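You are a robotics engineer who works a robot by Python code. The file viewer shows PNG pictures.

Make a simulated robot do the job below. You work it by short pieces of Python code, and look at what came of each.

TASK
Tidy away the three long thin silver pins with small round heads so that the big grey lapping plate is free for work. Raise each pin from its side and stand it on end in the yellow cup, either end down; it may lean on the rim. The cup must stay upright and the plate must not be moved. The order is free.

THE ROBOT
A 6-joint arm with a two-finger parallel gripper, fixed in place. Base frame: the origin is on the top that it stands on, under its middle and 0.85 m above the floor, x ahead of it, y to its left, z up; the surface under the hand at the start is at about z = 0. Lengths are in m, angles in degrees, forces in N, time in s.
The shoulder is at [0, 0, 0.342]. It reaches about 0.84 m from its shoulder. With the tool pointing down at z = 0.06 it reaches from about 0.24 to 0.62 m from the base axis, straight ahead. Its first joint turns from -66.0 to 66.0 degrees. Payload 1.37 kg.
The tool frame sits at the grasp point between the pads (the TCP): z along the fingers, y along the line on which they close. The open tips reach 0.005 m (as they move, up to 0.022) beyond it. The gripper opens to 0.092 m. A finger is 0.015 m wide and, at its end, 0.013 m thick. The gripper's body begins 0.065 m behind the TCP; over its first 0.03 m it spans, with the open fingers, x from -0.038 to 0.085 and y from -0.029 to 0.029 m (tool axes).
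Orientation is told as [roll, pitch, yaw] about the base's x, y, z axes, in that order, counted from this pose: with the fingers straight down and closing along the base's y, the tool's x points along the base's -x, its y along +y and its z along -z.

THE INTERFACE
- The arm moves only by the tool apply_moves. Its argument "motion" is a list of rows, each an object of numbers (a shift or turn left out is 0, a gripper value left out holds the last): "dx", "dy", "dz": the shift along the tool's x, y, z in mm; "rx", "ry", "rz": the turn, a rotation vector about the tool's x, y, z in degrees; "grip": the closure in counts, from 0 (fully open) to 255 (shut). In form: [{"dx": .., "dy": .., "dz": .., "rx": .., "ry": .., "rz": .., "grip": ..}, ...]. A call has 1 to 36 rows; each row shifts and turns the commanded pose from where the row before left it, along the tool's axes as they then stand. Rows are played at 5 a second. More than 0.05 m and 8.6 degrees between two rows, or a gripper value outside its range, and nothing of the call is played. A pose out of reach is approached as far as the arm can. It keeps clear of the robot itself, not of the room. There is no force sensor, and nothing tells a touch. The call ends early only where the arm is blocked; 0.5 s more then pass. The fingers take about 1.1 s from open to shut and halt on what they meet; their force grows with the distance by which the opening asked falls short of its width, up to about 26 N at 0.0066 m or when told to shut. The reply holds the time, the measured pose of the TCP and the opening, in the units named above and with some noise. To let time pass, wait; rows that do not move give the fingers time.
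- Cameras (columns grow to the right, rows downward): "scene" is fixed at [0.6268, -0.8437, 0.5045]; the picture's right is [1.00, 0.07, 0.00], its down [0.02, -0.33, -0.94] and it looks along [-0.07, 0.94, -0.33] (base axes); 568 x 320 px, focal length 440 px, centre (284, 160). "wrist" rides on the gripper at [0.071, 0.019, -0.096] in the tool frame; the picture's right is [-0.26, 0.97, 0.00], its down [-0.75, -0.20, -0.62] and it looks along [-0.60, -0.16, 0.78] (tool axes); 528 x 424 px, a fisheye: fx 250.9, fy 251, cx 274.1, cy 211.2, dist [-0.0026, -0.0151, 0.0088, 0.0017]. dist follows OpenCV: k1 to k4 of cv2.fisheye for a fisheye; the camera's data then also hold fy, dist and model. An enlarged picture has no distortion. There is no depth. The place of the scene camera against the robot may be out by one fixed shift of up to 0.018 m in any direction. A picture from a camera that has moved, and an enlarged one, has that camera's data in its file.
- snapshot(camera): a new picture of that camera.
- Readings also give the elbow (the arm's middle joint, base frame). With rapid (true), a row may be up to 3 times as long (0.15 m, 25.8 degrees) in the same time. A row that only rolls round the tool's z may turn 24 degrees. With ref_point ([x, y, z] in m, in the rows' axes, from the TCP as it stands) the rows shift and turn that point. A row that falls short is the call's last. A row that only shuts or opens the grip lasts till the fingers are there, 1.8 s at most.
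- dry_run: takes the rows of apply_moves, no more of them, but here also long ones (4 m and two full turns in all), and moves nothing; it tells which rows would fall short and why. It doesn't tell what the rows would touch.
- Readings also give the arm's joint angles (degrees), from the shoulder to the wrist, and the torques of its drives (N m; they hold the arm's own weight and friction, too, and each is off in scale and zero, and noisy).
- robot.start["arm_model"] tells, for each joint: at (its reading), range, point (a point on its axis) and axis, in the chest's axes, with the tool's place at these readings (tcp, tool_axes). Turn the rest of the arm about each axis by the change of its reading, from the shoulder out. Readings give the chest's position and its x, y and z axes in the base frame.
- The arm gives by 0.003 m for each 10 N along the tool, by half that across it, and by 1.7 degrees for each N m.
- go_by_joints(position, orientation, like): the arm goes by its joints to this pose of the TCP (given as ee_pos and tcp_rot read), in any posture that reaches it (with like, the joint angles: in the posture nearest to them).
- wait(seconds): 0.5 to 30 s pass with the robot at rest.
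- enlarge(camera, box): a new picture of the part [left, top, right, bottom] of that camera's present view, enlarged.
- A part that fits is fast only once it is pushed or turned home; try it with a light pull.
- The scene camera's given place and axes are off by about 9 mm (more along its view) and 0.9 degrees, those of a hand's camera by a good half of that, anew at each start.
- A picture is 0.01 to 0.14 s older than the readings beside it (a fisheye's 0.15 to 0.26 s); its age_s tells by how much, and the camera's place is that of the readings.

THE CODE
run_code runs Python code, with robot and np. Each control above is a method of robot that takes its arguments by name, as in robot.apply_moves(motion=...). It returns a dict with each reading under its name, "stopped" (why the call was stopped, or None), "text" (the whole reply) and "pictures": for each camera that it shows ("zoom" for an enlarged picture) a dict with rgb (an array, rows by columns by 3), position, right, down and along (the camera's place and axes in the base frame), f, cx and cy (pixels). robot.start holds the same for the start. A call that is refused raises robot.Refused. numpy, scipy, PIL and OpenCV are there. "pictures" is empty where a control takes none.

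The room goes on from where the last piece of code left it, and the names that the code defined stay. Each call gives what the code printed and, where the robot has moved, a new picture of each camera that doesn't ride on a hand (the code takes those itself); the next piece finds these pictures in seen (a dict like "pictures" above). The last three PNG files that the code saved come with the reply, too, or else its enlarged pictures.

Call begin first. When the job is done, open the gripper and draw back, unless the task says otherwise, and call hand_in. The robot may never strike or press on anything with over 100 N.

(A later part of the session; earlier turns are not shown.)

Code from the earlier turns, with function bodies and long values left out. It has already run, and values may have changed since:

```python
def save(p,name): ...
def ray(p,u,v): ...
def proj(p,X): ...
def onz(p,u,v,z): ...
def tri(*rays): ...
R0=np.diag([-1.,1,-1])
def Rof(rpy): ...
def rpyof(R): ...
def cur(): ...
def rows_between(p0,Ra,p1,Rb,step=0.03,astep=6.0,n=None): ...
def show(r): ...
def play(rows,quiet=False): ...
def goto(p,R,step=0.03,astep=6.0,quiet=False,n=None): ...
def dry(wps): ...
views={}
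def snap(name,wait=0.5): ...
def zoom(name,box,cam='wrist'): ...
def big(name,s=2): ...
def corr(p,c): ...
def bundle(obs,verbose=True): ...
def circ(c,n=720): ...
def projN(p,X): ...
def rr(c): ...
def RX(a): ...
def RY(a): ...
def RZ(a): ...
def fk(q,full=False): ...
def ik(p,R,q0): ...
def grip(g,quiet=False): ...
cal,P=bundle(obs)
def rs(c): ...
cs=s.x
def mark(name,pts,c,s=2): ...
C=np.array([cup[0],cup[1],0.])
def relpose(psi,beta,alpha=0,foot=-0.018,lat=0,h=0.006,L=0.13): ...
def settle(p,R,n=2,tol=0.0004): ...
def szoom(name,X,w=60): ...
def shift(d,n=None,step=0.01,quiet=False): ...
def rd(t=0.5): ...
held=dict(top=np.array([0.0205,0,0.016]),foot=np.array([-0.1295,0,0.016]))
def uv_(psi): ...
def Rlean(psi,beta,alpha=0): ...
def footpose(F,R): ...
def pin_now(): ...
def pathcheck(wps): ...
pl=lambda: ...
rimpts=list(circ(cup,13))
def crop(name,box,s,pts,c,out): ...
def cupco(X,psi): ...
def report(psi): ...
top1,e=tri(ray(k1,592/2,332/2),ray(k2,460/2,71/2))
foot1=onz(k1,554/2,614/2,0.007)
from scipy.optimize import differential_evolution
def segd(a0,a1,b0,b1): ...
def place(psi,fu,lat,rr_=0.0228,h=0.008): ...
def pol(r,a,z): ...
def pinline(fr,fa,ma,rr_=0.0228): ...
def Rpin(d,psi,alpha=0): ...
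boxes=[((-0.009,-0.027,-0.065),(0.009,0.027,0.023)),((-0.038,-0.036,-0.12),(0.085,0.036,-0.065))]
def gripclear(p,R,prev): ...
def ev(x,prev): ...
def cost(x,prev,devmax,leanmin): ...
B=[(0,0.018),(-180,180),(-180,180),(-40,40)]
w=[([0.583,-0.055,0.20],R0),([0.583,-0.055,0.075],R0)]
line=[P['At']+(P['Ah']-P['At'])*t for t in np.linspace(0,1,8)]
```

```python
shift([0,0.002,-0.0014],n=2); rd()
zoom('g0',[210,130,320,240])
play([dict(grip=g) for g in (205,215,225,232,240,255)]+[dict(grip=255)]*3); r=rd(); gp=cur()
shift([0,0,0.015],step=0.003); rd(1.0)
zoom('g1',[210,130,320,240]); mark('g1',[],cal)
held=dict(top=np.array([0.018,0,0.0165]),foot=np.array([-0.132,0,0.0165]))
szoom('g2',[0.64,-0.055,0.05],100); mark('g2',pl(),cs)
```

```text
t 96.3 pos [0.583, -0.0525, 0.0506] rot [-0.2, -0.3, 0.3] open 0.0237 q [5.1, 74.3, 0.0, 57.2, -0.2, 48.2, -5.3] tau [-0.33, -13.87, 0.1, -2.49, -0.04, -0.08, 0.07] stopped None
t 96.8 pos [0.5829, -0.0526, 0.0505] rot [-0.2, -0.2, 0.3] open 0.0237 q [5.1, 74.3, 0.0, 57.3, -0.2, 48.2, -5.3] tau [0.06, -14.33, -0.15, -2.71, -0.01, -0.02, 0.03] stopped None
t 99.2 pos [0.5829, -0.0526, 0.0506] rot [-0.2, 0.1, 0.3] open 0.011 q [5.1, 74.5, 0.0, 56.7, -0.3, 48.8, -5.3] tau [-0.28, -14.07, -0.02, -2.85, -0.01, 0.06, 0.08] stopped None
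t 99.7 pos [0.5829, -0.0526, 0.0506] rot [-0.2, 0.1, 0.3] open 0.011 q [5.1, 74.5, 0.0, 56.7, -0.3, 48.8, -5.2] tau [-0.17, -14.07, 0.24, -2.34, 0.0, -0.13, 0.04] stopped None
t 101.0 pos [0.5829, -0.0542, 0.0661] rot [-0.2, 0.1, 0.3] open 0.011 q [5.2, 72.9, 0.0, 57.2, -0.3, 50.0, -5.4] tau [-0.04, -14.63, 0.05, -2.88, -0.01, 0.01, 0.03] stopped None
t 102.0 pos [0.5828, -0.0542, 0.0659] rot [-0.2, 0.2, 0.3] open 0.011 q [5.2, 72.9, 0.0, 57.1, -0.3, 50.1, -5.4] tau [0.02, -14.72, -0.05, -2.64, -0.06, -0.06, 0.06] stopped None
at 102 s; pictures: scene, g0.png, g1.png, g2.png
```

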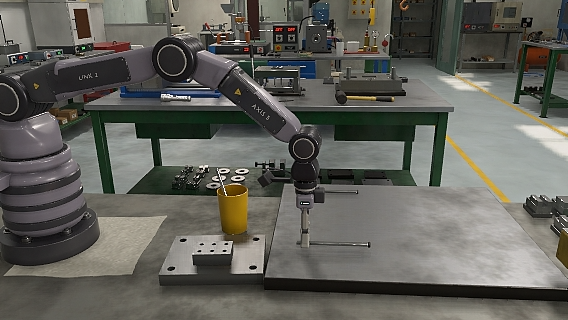

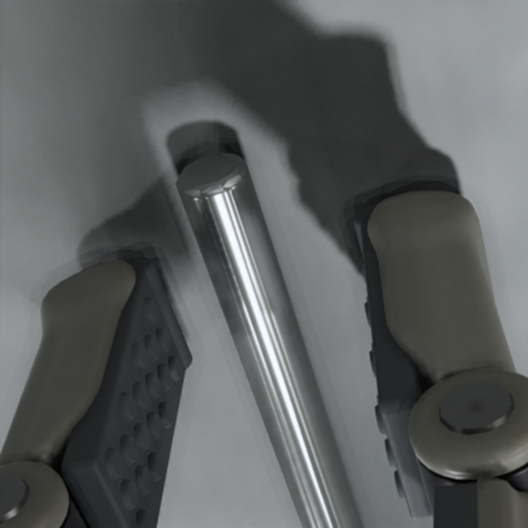

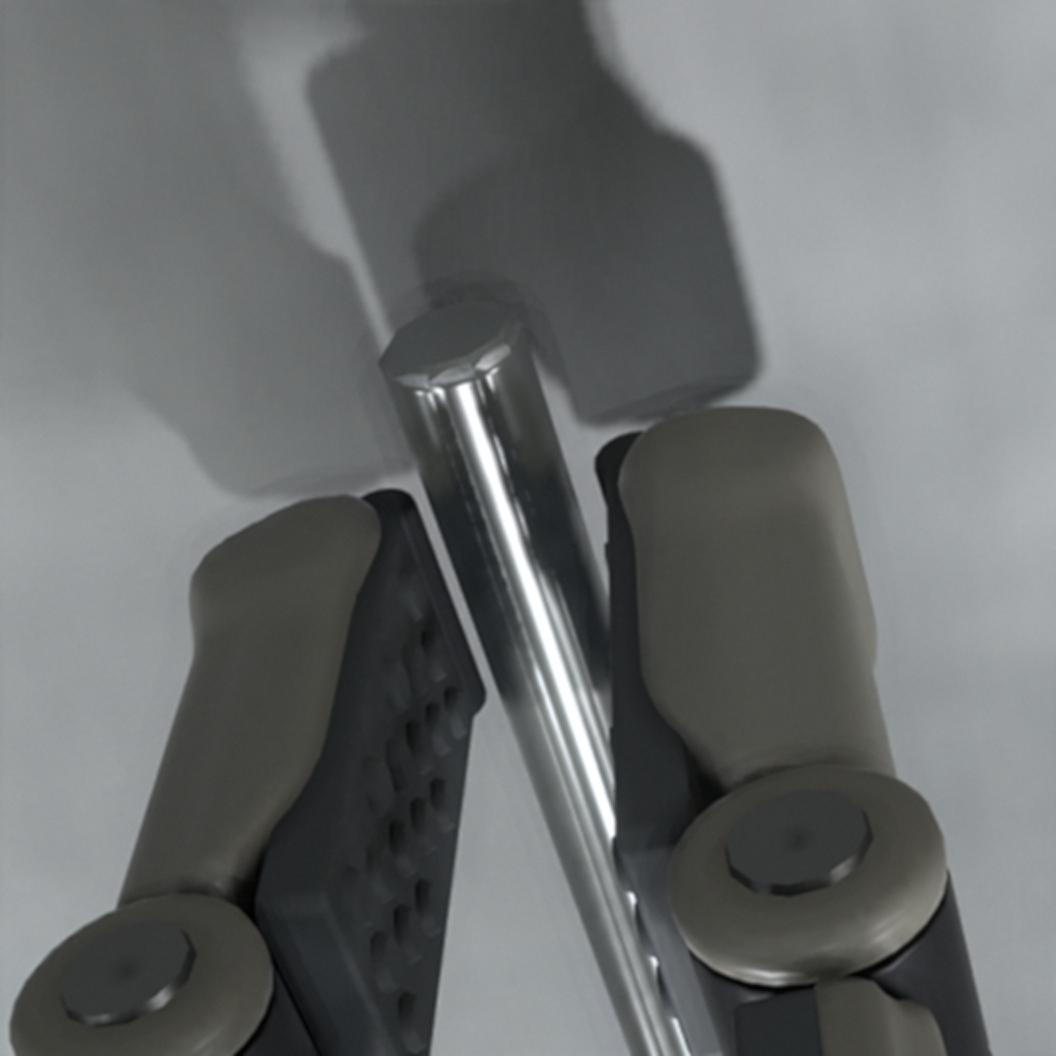

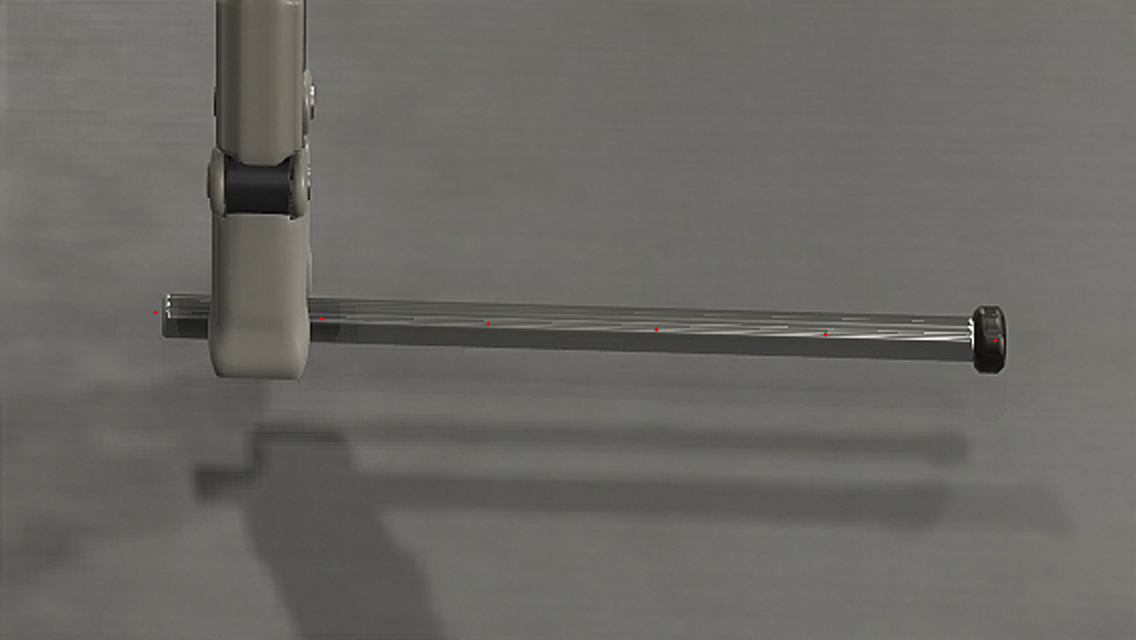

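```python
held=dict(top=np.array([0.018,0,0.0165]),foot=np.array([-0.132,0,0.0165]))
def wallr(z): return 0.0265+(0.032-0.0265)*(z-0.004)/0.0956
def margins(F,d,prev):
    T=F+0.15*d; m=min(segd(F,T,*a) for a in prev)-0.012
    wf=wallr(min(F[2],0.0996))-np.linalg.norm((F-C)[:2])-0.006
    M=F+d*max(0,(0.0996-F[2]))/d[2]; wr=0.032-np.linalg.norm((M-C)[:2])-0.0063
    return m,wf,wr
def planpath(d,R,prev,zs=(0.125,0.10,0.08,0.06,0.04,0.02,0.008),lim=None):
    out=[]
    for z in zs:
        best=None
        for x in np.arange(-0.022,0.0221,0.001):
            for y in np.arange(-0.022,0.0221,0.001):
                if np.hypot(x,y)>0.022: continue
                F=C+[x,y,z]; m=margins(F,d,prev); sc_=min(m)
                if best is None or sc_>best[0]:
                    g=gripclear(F-R@held['foot'],R,prev); sc_=min(sc_,g)
                    if best is None or sc_>best[0]: best=(sc_,F,m,g)
        print(z,best[1]-C,np.array(best[2]),round(best[3],4)); out.append(best[1])
    return out
prev=[(foot1,top1)]
F2,T2=pinline(0.018,39,-62); d2=(T2-F2)/0.15; R2=Rpin(d2,-96)
print(F2-C,d2,margins(F2,d2,prev))
path2=planpath(d2,R2,prev)
wps=[([0.56,-0.03,0.31],R0),footpose(np.r_[path2[0][:2],0.18],R2)]
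pathcheck(wps); print(dry(wps+[footpose(F2,R2)]))
```

```text
[0.014  0.0113 0.008 ] [-0.0339 -0.3246  0.9452] (np.float64(0.003407491143688053), np.float64(0.002730125523012562), np.float64(0.0029))
0.125 [ 0.002 -0.001  0.125] [0.0233 0.0238 0.0235] 0.0942
0.1 [ 0.007 -0.001  0.1  ] [0.0187 0.0189 0.0186] 0.0716
0.08 [0.01 0.   0.08] [0.0143 0.0149 0.0142] 0.0553
0.06 [0.013 0.004 0.06 ] [0.0106 0.0101 0.0107] 0.0442
0.04 [0.013 0.008 0.04 ] [0.0071 0.0073 0.0092] 0.0302
0.02 [0.013 0.011 0.02 ] [0.0047 0.0044 0.0065] 0.0196
0.008 [0.013 0.012 0.008] [0.0029 0.003  0.004 ] 0.0153
[ 0.578 -0.049  0.115] foot [ 0.71  -0.049  0.098] [ 5. 66.  0. 62. -0. 52. -5.] 0.0
[ 0.574 -0.045  0.164] foot [ 0.706 -0.044  0.147] [ 4. 60.  0. 64. -0. 56. -5.] 0.0
[ 0.569 -0.04   0.212] foot [ 0.701 -0.039  0.196] [ 4. 55.  0. 65. -0. 60. -4.] 0.0
[ 0.565 -0.035  0.261] foot [ 0.697 -0.035  0.245] [ 4. 51.  0. 64. -0. 65. -4.] 0.0
[ 0.56 -0.03  0.31] foot [ 0.692 -0.03   0.294] [ 3. 47.  0. 61.  0. 72. -3.] 0.0
[ 0.529 -0.012  0.31 ] foot [0.652 0.015 0.265] [ -3.  48.   0.  61. -11.  82.  -9.] 0.0
[0.499 0.006 0.31 ] foot [0.6   0.051 0.236] [ -9.  48.   0.  64. -22.  89. -16.] 0.0
[0.468 0.025 0.31 ] foot [0.539 0.076 0.21 ] [-16.  48.   0.  72. -32.  93. -22.] 0.0
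[0.437 0.043 0.31 ] foot [0.474 0.088 0.191] [-23.  47.   0.  81. -42.  95. -28.] 0.0
[0.406 0.061 0.31 ] foot [0.409 0.088 0.18 ] [-30.  47.   0.  92. -51.  97. -33.] 0.0
every row is in reach
at 102 s; pictures: scene
```

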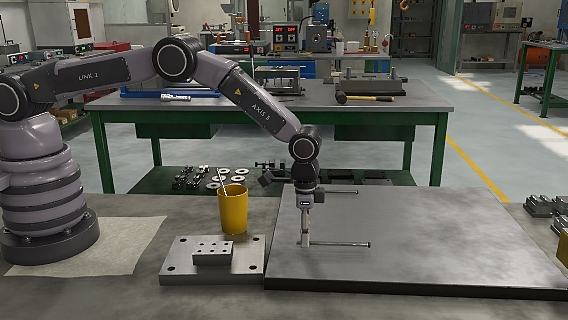

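```python
def rep(prev):
    f,t=pin_now(); d=(t-f)/np.linalg.norm(t-f); p,R=cur()
    print('foot',f-C,'d',d,'margins',np.array(margins(f,d,prev)),'grip',round(gripclear(p,R,prev),4))
def ln(a,b,n=6): return [a+(b-a)*s for s in np.linspace(0,1,n)]
goto(*wps[0],step=0.015)
goto(*wps[1],step=0.012,astep=3)
goto(*footpose(path2[0],R2),step=0.008); rd(); rep(prev)
szoom('h2',[0.40,0.09,0.17],200); mark('h2',pl()+rimpts+ln(foot1,top1),cs)
goto(*footpose(path2[2],R2),step=0.006); goto(*footpose(path2[3],R2),step=0.005); rd(); rep(prev)
szoom('h1',[0.40,0.09,0.11],140); mark('h1',pl()+rimpts+ln(foot1,top1),cs)
zoom('h0',[190,170,410,390]); mark('h0',pl()+rimpts+ln(foot1,top1),cal)
```

```text
t 105.8 pos [0.5603, -0.0299, 0.3111] rot [-0.2, -0.4, -0.2] open 0.011 q [2.9, 46.9, 0.0, 61.4, -0.2, 71.5, -2.8] tau [0.33, -12.82, -0.1, -3.05, 0.0, -0.01, 0.02] stopped None
t 113.5 pos [0.4052, 0.0623, 0.3112] rot [0.9, 70.6, 85.1] open 0.011 q [-30.0, 46.5, 0.0, 92.3, -50.3, 96.7, -32.8] tau [-0.42, -11.72, -0.08, -1.98, -0.5, 0.55, 0.0] stopped None
t 115.3 pos [0.4049, 0.0594, 0.2549] rot [0.9, 70.7, 85.0] open 0.011 q [-29.7, 52.9, 0.0, 92.8, -50.2, 92.2, -27.6] tau [-0.02, -12.04, -0.09, -1.94, -0.34, 0.6, 0.08] stopped None
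t 115.8 pos [0.405, 0.0595, 0.2551] rot [0.8, 70.6, 85.0] open 0.011 q [-29.7, 52.8, 0.0, 92.8, -50.2, 92.2, -27.7] tau [-0.01, -11.79, -0.16, -1.82, -0.36, 0.69, 0.03] stopped None
foot [-0.     -0.0017  0.1251] d [-0.0289 -0.3309  0.9432] margins [0.0219 0.0243 0.024 ] grip 0.0941
t 117.7 pos [0.4168, 0.0627, 0.2101] rot [-0.8, 71.2, 82.9] open 0.011 q [-29.3, 59.9, 0.0, 88.0, -50.4, 91.1, -25.4] tau [-0.39, -12.71, -0.08, -1.62, -0.4, 0.59, 0.07] stopped None
t 119.2 pos [0.4162, 0.0661, 0.1909] rot [0.8, 71.2, 84.9] open 0.011 q [-29.7, 62.6, 0.0, 86.8, -50.3, 90.2, -24.7] tau [-0.06, -12.41, -0.15, -1.7, -0.28, 0.62, 0.03] stopped None
t 119.7 pos [0.4162, 0.0661, 0.1907] rot [0.8, 71.1, 84.9] open 0.011 q [-29.7, 62.6, 0.0, 86.8, -50.3, 90.2, -24.7] tau [-0.06, -12.51, -0.06, -1.67, -0.33, 0.67, 0.06] stopped None
foot [0.0111 0.0038 0.0605] d [-0.0288 -0.3226  0.9461] margins [0.0089 0.012  0.0119] grip 0.0438
at 120 s; pictures: scene, h2.png, h1.png, h0.png
```

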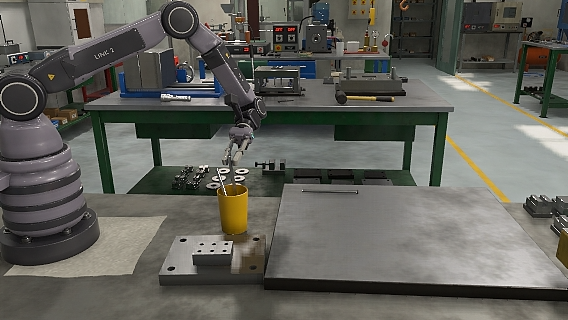

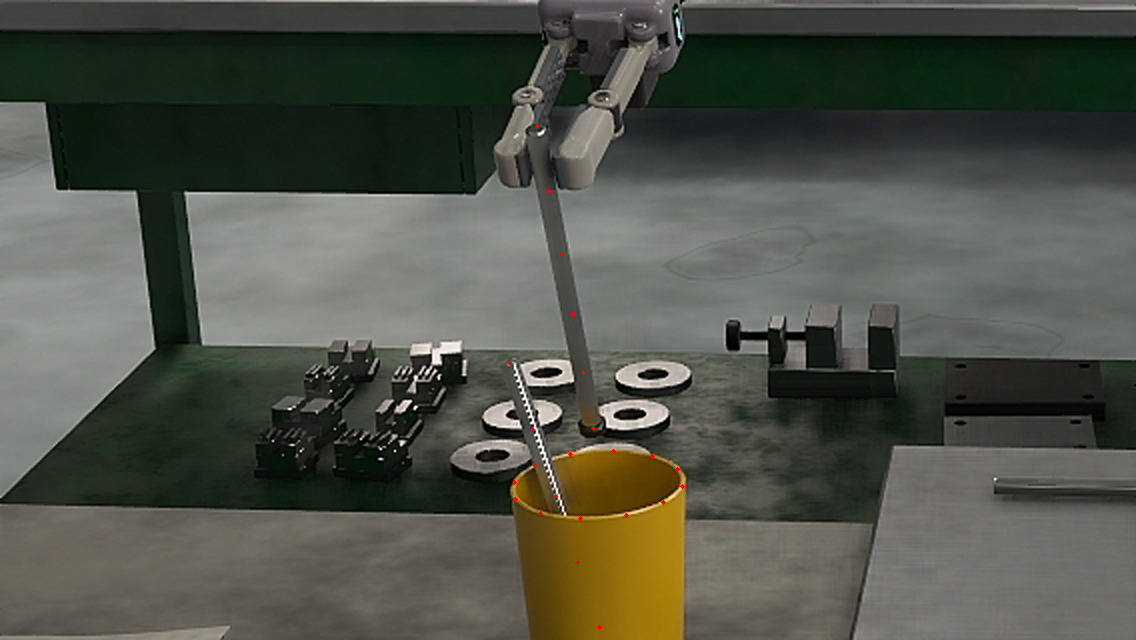

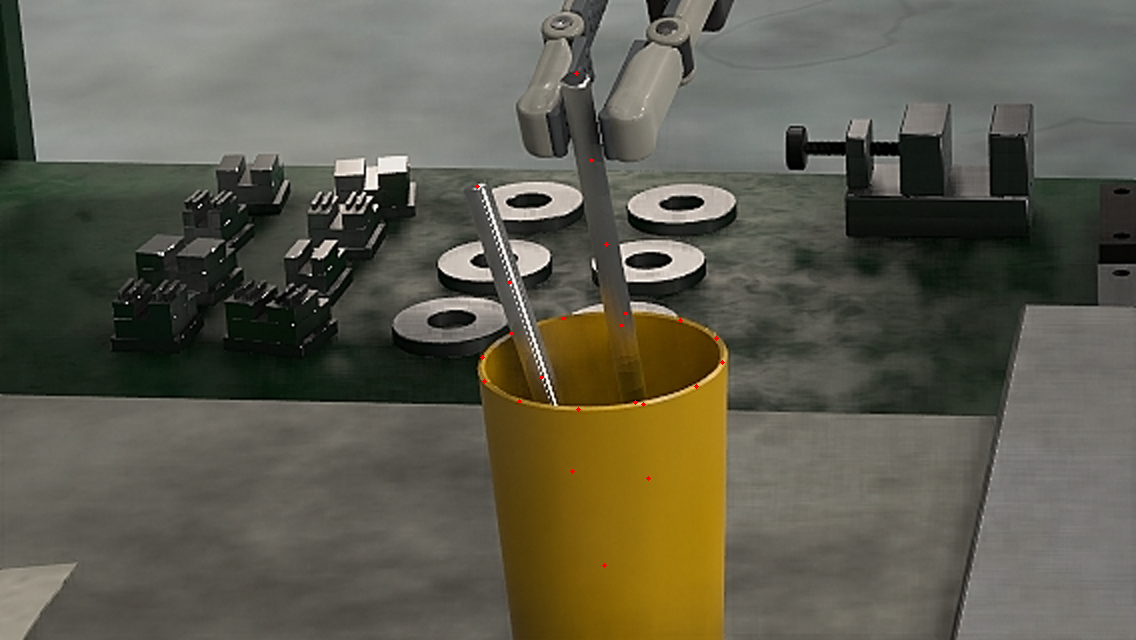

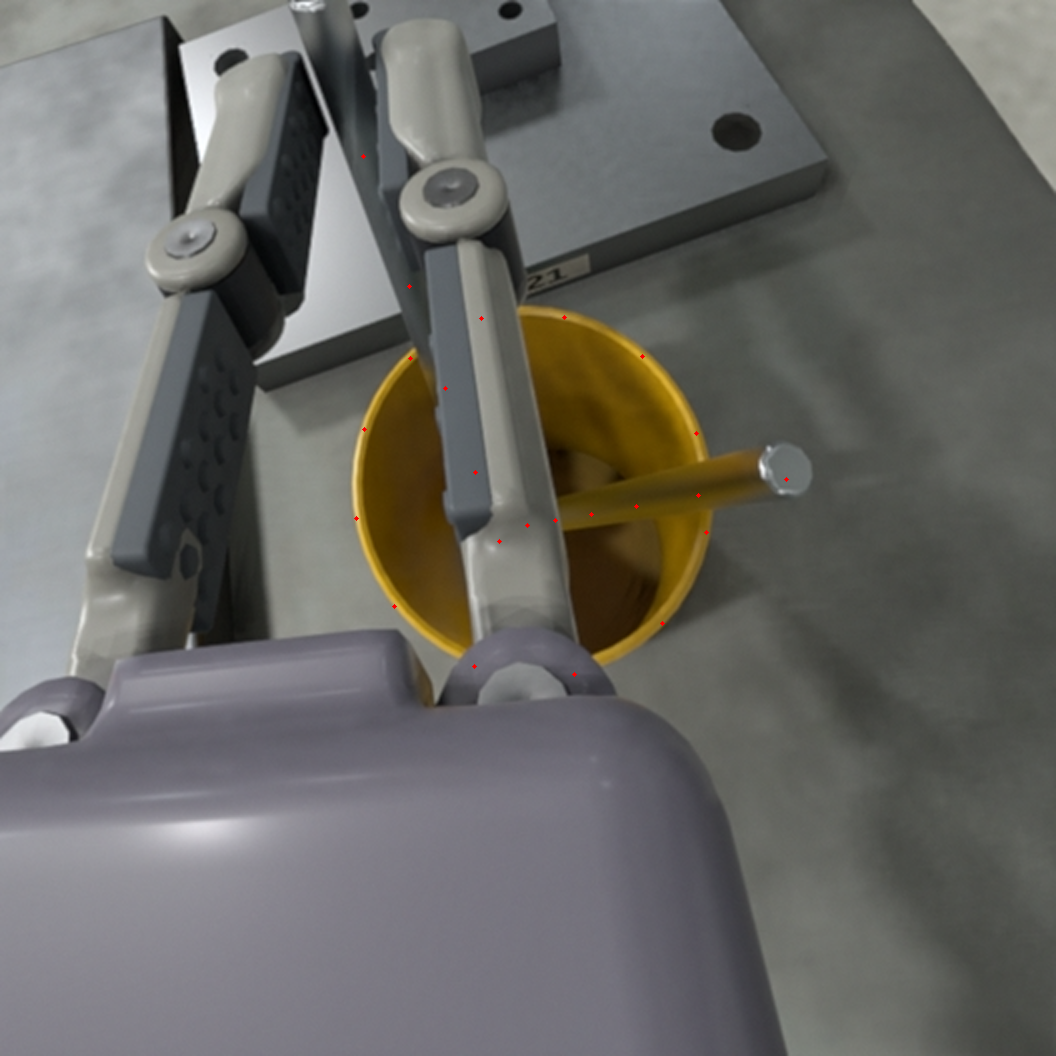

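```python
f,_=pin_now(); shift(C+[0.0135,0.0095,0.032]-f,step=0.004); rd(); rep(prev)
f,_=pin_now(); e=C+[0.014,0.012,0.016]-f; e[:2]*=0.7; shift(e,step=0.003); rd(); rep(prev)
szoom('h1',[0.40,0.09,0.09],140); mark('h1',pl()+rimpts+ln(foot1,top1),cs)
zoom('h0',[190,150,420,380]); mark('h0',pl()+rimpts+ln(foot1,top1),cal)
```

```text
t 121.6 pos [0.4176, 0.072, 0.1616] rot [0.7, 71.2, 84.9] open 0.011 q [-30.4, 67.0, 0.0, 83.6, -49.8, 89.7, -23.6] tau [-0.03, -12.79, 0.01, -1.4, -0.4, 0.59, 0.09] stopped None
t 122.1 pos [0.4175, 0.0718, 0.1616] rot [0.7, 71.2, 85.0] open 0.011 q [-30.3, 66.9, 0.0, 83.6, -49.8, 89.7, -23.6] tau [-0.18, -12.84, -0.19, -1.66, -0.33, 0.69, 0.04] stopped None
foot [0.0124 0.0092 0.0313] d [-0.0281 -0.321   0.9466] margins [0.0056 0.0066 0.0084] grip 0.0244
t 123.6 pos [0.4202, 0.0769, 0.1459] rot [0.7, 71.2, 84.8] open 0.011 q [-30.5, 69.3, 0.0, 81.6, -49.6, 89.6, -23.2] tau [-0.18, -12.64, -0.08, -1.68, -0.3, 0.74, 0.03] stopped None
t 124.1 pos [0.4201, 0.0768, 0.146] rot [0.8, 71.2, 84.9] open 0.011 q [-30.5, 69.3, 0.0, 81.7, -49.6, 89.5, -23.3] tau [-0.19, -13.12, -0.05, -1.62, -0.33, 0.68, 0.08] stopped None
foot [0.015  0.0142 0.0157] d [-0.0286 -0.321   0.9466] margins [0.0073 0.0005 0.0068] grip 0.0198
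at 124 s; pictures: scene, h1.png, h0.png
```

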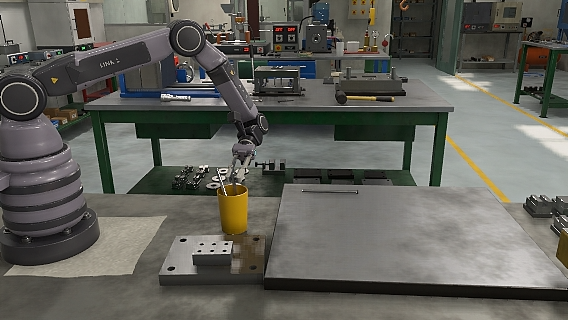

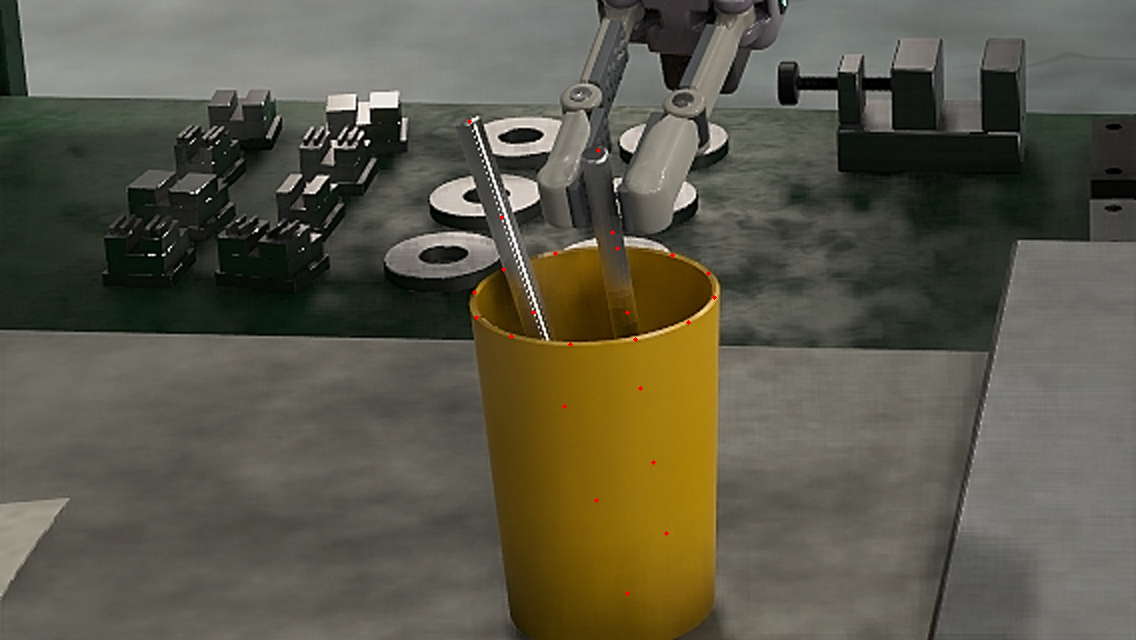

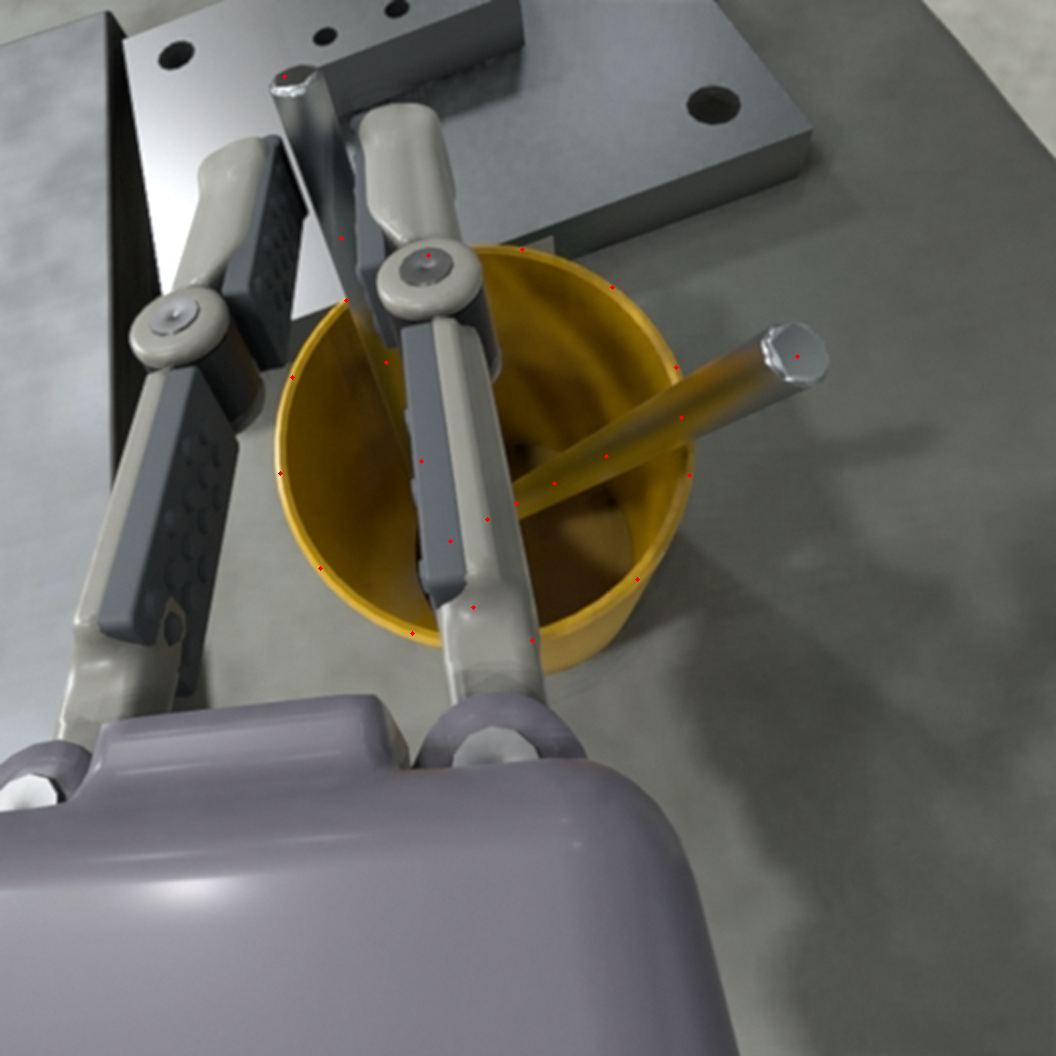

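```python
shift([-0.0003,-0.0035,-0.003],n=2); rd(); rep(prev)
f,_=pin_now(); shift([0,0,0.0085-f[2]],step=0.0015); rd(); rep(prev)
szoom('h1',[0.40,0.09,0.09],140); mark('h1',pl()+rimpts+ln(foot1,top1),cs)
```

```text
t 125.0 pos [0.4186, 0.0724, 0.1438] rot [0.8, 71.3, 84.9] open 0.011 q [-30.1, 69.4, 0.0, 82.2, -50.0, 89.0, -22.8] tau [0.08, -12.45, -0.04, -1.59, -0.37, 0.66, 0.05] stopped None
t 125.5 pos [0.4187, 0.0724, 0.1437] rot [0.8, 71.3, 84.9] open 0.011 q [-30.1, 69.4, 0.0, 82.2, -50.0, 88.9, -22.8] tau [-0.06, -12.64, 0.0, -1.65, -0.3, 0.69, 0.05] stopped None
foot [0.0136 0.0096 0.0134] d [-0.0285 -0.3193  0.9472] margins [0.0034 0.0044 0.0034] grip 0.0186
t 126.7 pos [0.419, 0.0695, 0.1372] rot [0.8, 71.3, 85.0] open 0.011 q [-30.0, 70.2, 0.0, 82.0, -50.1, 88.6, -22.5] tau [-0.05, -12.87, -0.19, -1.77, -0.27, 0.64, 0.09] stopped None
t 127.2 pos [0.419, 0.0696, 0.1372] rot [0.8, 71.2, 84.9] open 0.011 q [-30.0, 70.2, 0.0, 82.0, -50.1, 88.6, -22.5] tau [0.0, -13.16, -0.02, -1.41, -0.3, 0.73, 0.07] stopped None
foot [0.0139 0.007  0.0069] d [-0.0286 -0.321   0.9466] margins [ 0.0012  0.0051 -0.0011] grip 0.0173
at 127 s; pictures: scene, h1.png
```

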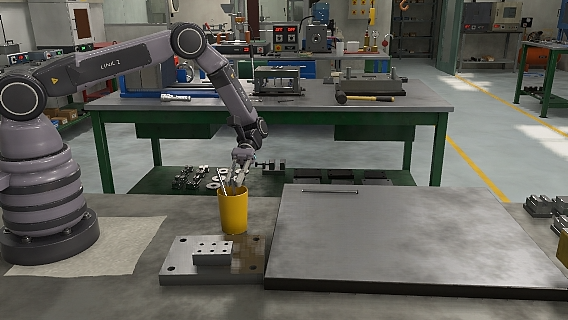

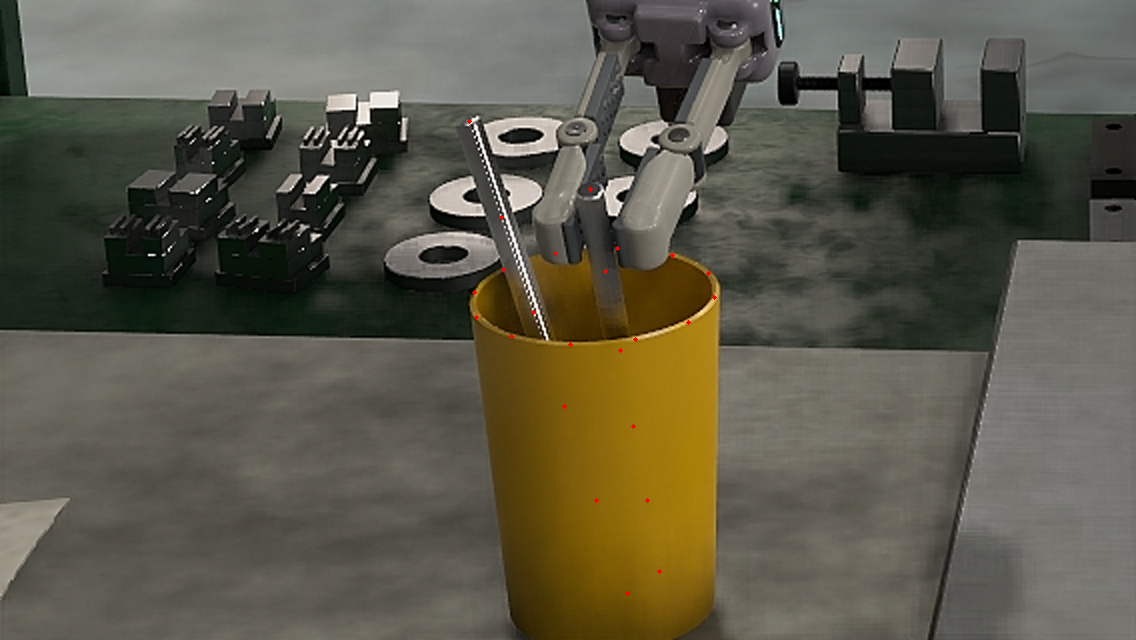

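```python
play([dict(grip=g) for g in (235,225,215,205,195,190)]); rd(1.5)
szoom('h1',[0.40,0.09,0.09],140); mark('h1',pl()+rimpts+ln(foot1,top1),cs)
zoom('h0',[190,150,420,380]); mark('h0',pl()+rimpts+ln(foot1,top1),cal)
```

```text
t 128.9 pos [0.419, 0.0696, 0.1372] rot [0.8, 71.3, 84.9] open 0.021 q [-30.0, 70.2, 0.0, 82.0, -50.1, 88.6, -22.5] tau [-0.22, -12.71, -0.06, -1.65, -0.3, 0.58, 0.05] stopped None
t 130.4 pos [0.419, 0.0696, 0.1372] rot [0.8, 71.3, 84.9] open 0.0235 q [-30.0, 70.2, 0.0, 82.0, -50.1, 88.6, -22.5] tau [-0.16, -12.56, 0.02, -1.49, -0.26, 0.59, 0.06] stopped None
at 130 s; pictures: scene, h1.png, h0.png
```

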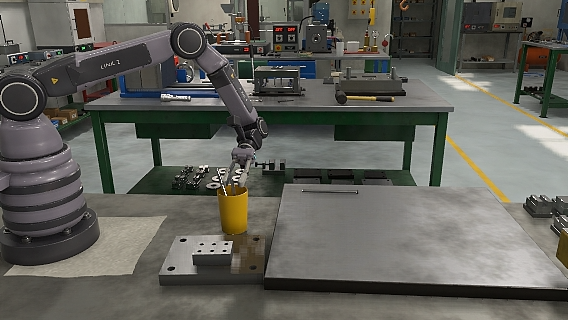

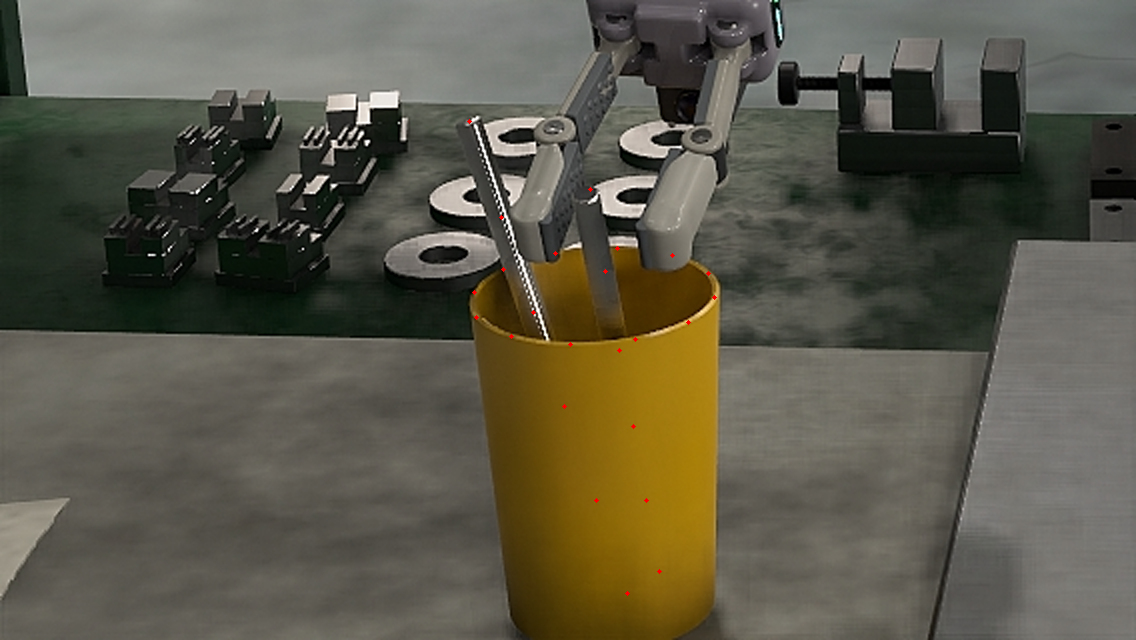

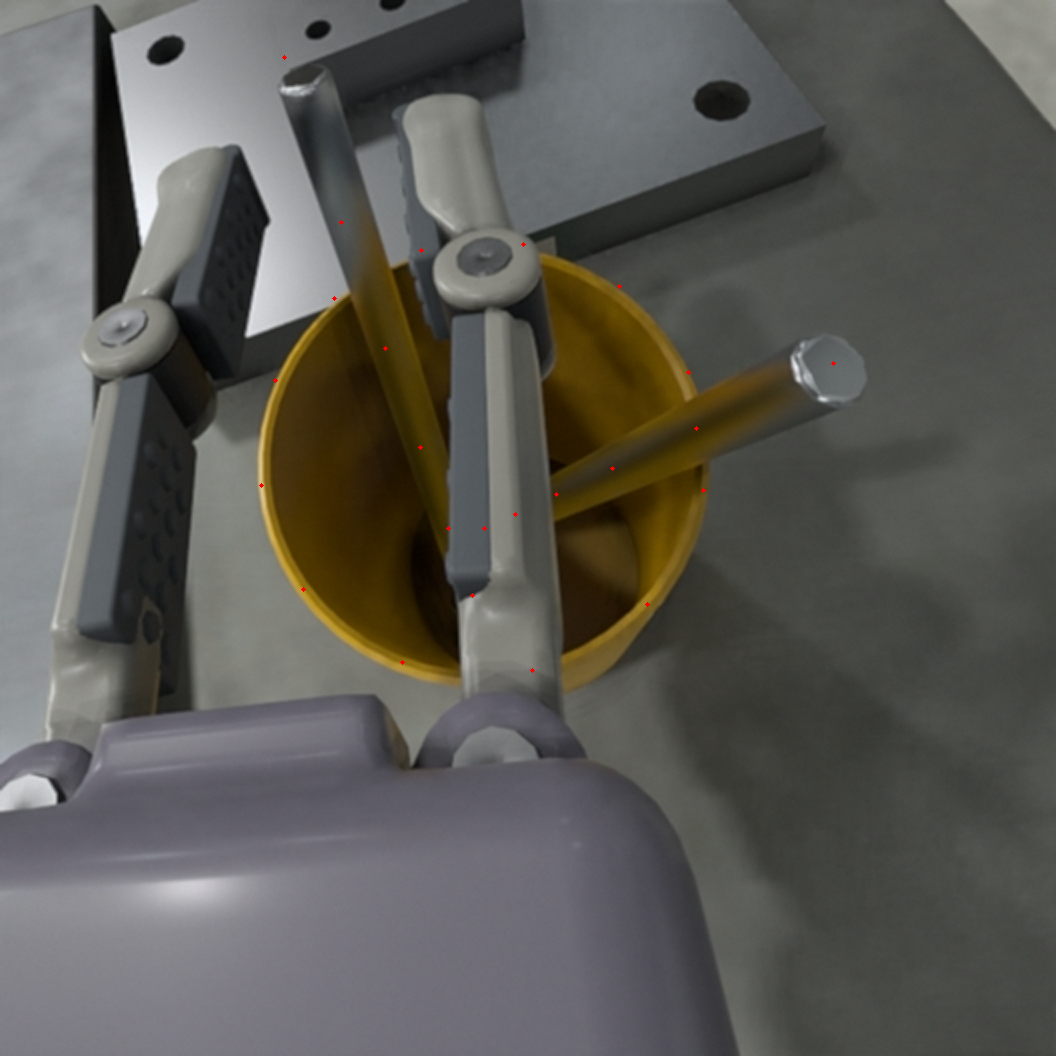

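```python
p,R=cur()
goto(p+R@np.array([0.04,0,-0.015]),R,step=0.006)
goto(cur()[0]+[0,0,0.06],R,step=0.015); rd()
w=[([0.46,0.09,0.24],R0)]
t=dry(w); print(t)
if 'every row' in t:
    goto(*w[0],step=0.02,astep=5); rd()
    c=proj(corr(snap('k1f'),cal),C+[0,0,0.09]); print(c)
    zoom('k1',[c[0]-70,max(0,c[1]-70),c[0]+70,max(0,c[1]-70)+140]); mark('k1',rimpts+ln(foot1,top1),cal)
    szoom('k2',[0.40,0.09,0.08],130); mark('k2',rimpts,cs)
```

```text
t 132.3 pos [0.42, 0.072, 0.1816] rot [0.7, 71.2, 84.8] open 0.0235 q [-30.1, 64.3, 0.0, 84.9, -50.0, 90.6, -24.7] tau [0.07, -12.39, 0.06, -1.46, -0.28, 0.62, 0.05] stopped None
t 133.6 pos [0.4202, 0.0729, 0.2394] rot [0.8, 71.2, 85.0] open 0.0235 q [-30.2, 57.1, 0.0, 86.7, -50.1, 94.0, -28.8] tau [0.08, -12.42, 0.01, -1.88, -0.43, 0.64, 0.04] stopped None
t 134.1 pos [0.4203, 0.0729, 0.2392] rot [0.8, 71.3, 84.9] open 0.0235 q [-30.2, 57.1, 0.0, 86.7, -50.1, 94.0, -28.8] tau [-0.07, -12.01, -0.08, -1.87, -0.33, 0.52, 0.08] stopped None
every row is in reach
t 138.8 pos [0.4588, 0.0888, 0.2425] rot [0.0, -0.3, 0.0] open 0.0235 q [-11.0, 37.4, 0.0, 96.2, -0.1, 46.2, 11.0] tau [-0.12, -10.85, -0.04, -2.2, -0.08, -0.05, 0.05] stopped None
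t 139.3 pos [0.4587, 0.0889, 0.2425] rot [0.0, -0.2, 0.1] open 0.0235 q [-11.0, 37.4, 0.0, 96.1, -0.1, 46.2, 10.9] tau [-0.23, -10.37, -0.01, -2.6, 0.0, -0.03, 0.01] stopped None
[255.4948  65.8869]
at 140 s; pictures: scene, k1f.png, k1.png, k2.png
```

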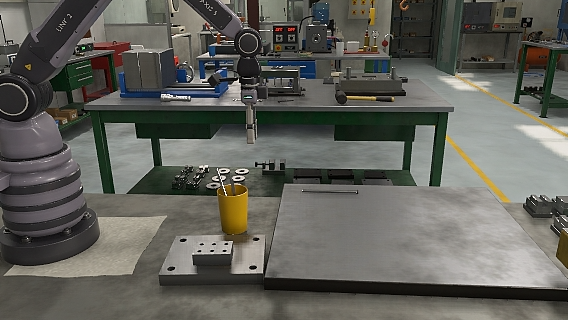

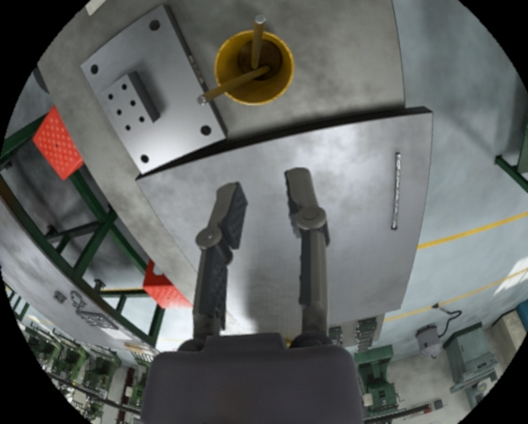

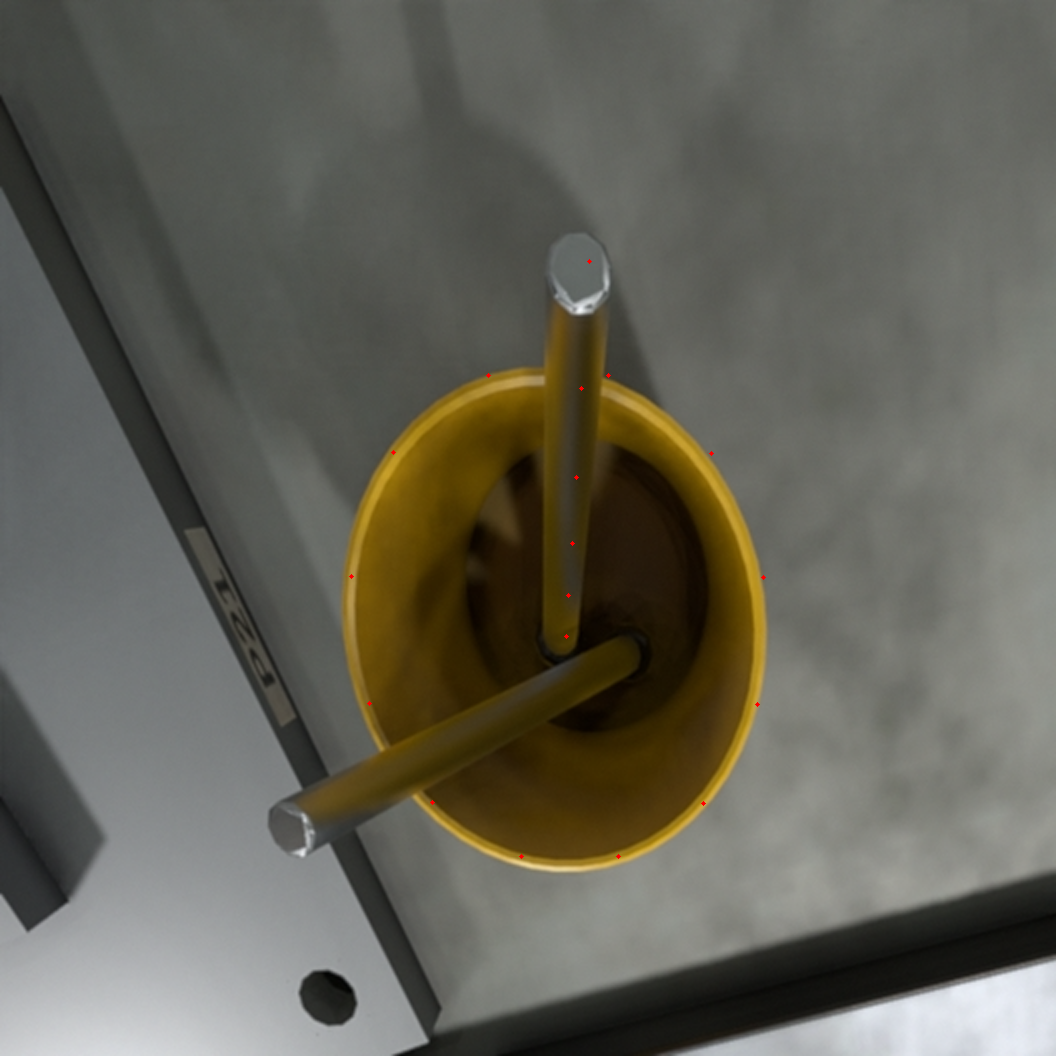

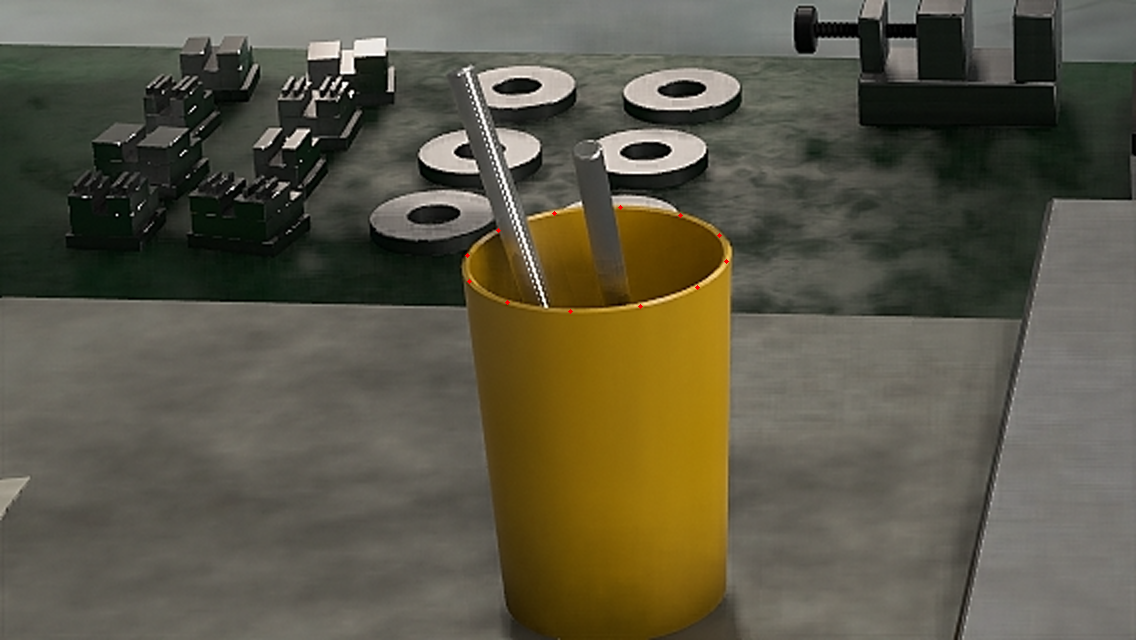

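```python
k1=corr(views['k1'],cal); k2=corr(views['k2'],cs)
top2,e=tri(ray(k1,(292+3)/2,(829-6)/2),ray(k2,588/2,150/2)); foot2=onz(k1,(623+3)/2,(654-6)/2,0.007)
print(top2-C,e,foot2-C,np.linalg.norm(top2-foot2),segd(foot1,top1,foot2,top2))
prev=[(foot1,top1),(foot2,top2)]
held=dict(top=np.array([0.016,0,0.0165]),foot=np.array([-0.134,0,0.0165]))
for devmax in (20,30,40):
  for seed in (0,1):
    s=differential_evolution(cost,[(0,0.017),(-180,180),(-180,180),(-45,45)],args=(prev,devmax,14),seed=seed,maxiter=80,popsize=15,tol=1e-3,polish=False)
    print(devmax,s.x,np.array(ev(s.x,prev)))
```

```text
[ 0.008  -0.0401  0.1468] [0.0003, 0.0003] [0.0128 0.0051 0.007 ] 0.1470400134062078 0.011451112427431985
20 [  0.0079 125.2707  44.9914  11.7363] [[ 0.0121  0.0031 19.995  14.0003 24.9963 36.7327]]
20 [  0.0037 -12.1855  73.734   44.998 ] [[  0.0071   0.01     9.3695  14.0006  83.1034 128.1014]]
30 [  0.0167  98.929   -8.1411 -44.9668] [[  0.0149   0.01    29.9984  19.2563 -38.1395 -83.1063]]
30 [  0.0168  99.1454  -8.0583 -44.9524] [[  0.0149   0.01    30.0027  19.2898 -38.0611 -83.0135]]
40 [  0.017   96.61    16.4076 -28.53  ] [[  0.0178   0.01    39.9983  15.8439 -23.5907 -52.1208]]
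40 [  0.0169  96.6167  16.7222 -28.365 ] [[  0.0178   0.0101  40.0017  15.7835 -23.2795 -51.6445]]
at 140 s; pictures: none, as the robot has not moved
```

```python
for a in (0,5,8,10,14):
    R=RY(-a)@R0; p=np.array([0.5826,0.2445,0.034])-0.018*R[:,2]
    print(a,p,ik(p,R,[-22,75,0,45,0,50,22]),ik(p+[0,0,0.08],R,[-22,75,0,45,0,50,22])[0],dry([(p+[0,0,0.1],R),(p,R)]))
```

```text
0 [0.5826 0.2445 0.052 ] (array([-22.6931,  87.8702,   0.    ,  24.3801,   0.0041,  67.7454,
        22.6954]), 0.0) [-22.6931  77.0246   0.      32.6972   0.0043  70.2739  22.6954] every row is in reach
5 [0.581  0.2445 0.0519] (array([-23.3575,  81.0696,   0.    ,  40.5958,  -2.4519,  53.7633,
        24.7323]), 0.0) [-23.3575  71.5942   0.      45.3891  -2.3203  58.4413  24.4971] every row is in reach
8 [0.5801 0.2445 0.0518] (array([-23.7718,  78.5948,   0.    ,  46.8815,  -4.3766,  47.2738,
        26.5427]), 0.0) [-23.7718  69.2613   0.      51.0984  -4.058   52.3766  26.05  ] every row is in reach
10 [0.5795 0.2445 0.0517] (array([-24.0541,  77.2454,   0.    ,  50.474 ,  -5.9226,  43.2824,
        28.0524]), 0.0) [-24.0541  67.9335   0.      54.4716  -5.4133  48.5708  27.3216] every row is in reach
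14 [0.5782 0.2445 0.0515] (array([-24.6321,  75.0582,   0.    ,  56.7009,  -9.9049,  35.8745,
        32.0417]), 0.0) [-24.6322  65.6957   0.      60.4738  -8.7685  41.3904  30.5892] every row is in reach
at 140 s; pictures: scene
```

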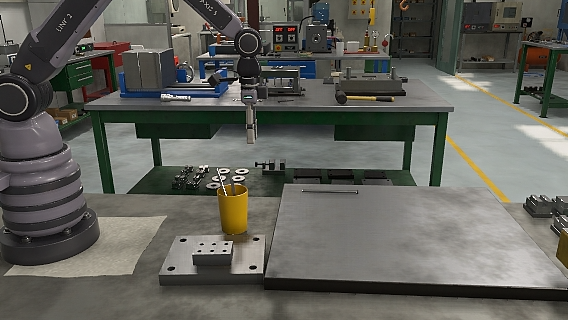

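```python
R3g=RY(-8)@R0
goto([0.58,0.2445,0.19],R3g,step=0.02); rd()
goto([0.58,0.2445,0.08],R3g,step=0.012); rd()
e=np.array([0.58,0.2445,0.060])-cur()[0]; e[:2]*=0.5; shift(e,step=0.004); rd()
line=[P['Ct']+(P['Ch']-P['Ct'])*t for t in np.linspace(0,1,8)]
zoom('g1',[210,130,320,240]); mark('g1',line,cal)
szoom('g2',[0.585,0.245,0.04],50); mark('g2',line,cs)
```

```text
t 142.5 pos [0.5811, 0.2466, 0.1905] rot [0.0, -7.8, -0.2] open 0.0235 q [-23.9, 64.5, 0.0, 49.3, -3.7, 58.9, 25.8] tau [0.25, -14.27, 0.01, -3.01, -0.03, -0.21, 0.04] stopped None
t 143.0 pos [0.5816, 0.2462, 0.1903] rot [0.0, -7.8, -0.3] open 0.0235 q [-23.9, 64.5, 0.0, 49.3, -3.6, 58.9, 25.8] tau [0.18, -14.68, 0.03, -2.97, -0.05, -0.16, 0.05] stopped None
t 145.4 pos [0.5803, 0.2436, 0.0797] rot [0.0, -7.8, -0.3] open 0.0235 q [-23.7, 75.3, 0.0, 48.6, -4.1, 48.8, 26.4] tau [-0.19, -14.9, 0.08, -2.69, -0.05, -0.19, 0.04] stopped None
t 145.9 pos [0.5805, 0.2432, 0.0796] rot [0.1, -7.9, -0.3] open 0.0235 q [-23.6, 75.3, 0.0, 48.6, -4.1, 48.8, 26.4] tau [-0.19, -14.77, 0.11, -2.93, -0.02, -0.1, 0.04] stopped None
t 147.3 pos [0.5798, 0.2424, 0.0596] rot [0.0, -7.8, -0.3] open 0.0235 q [-23.7, 77.4, 0.0, 48.0, -4.2, 47.4, 26.6] tau [-0.23, -14.35, 0.02, -2.57, -0.06, -0.19, 0.07] stopped None
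t 147.8 pos [0.5797, 0.2424, 0.0595] rot [0.0, -7.8, -0.3] open 0.0235 q [-23.7, 77.4, 0.0, 48.0, -4.2, 47.4, 26.6] tau [-0.15, -14.6, -0.19, -2.66, -0.03, -0.12, 0.05] stopped None
at 148 s; pictures: scene, g1.png, g2.png
```

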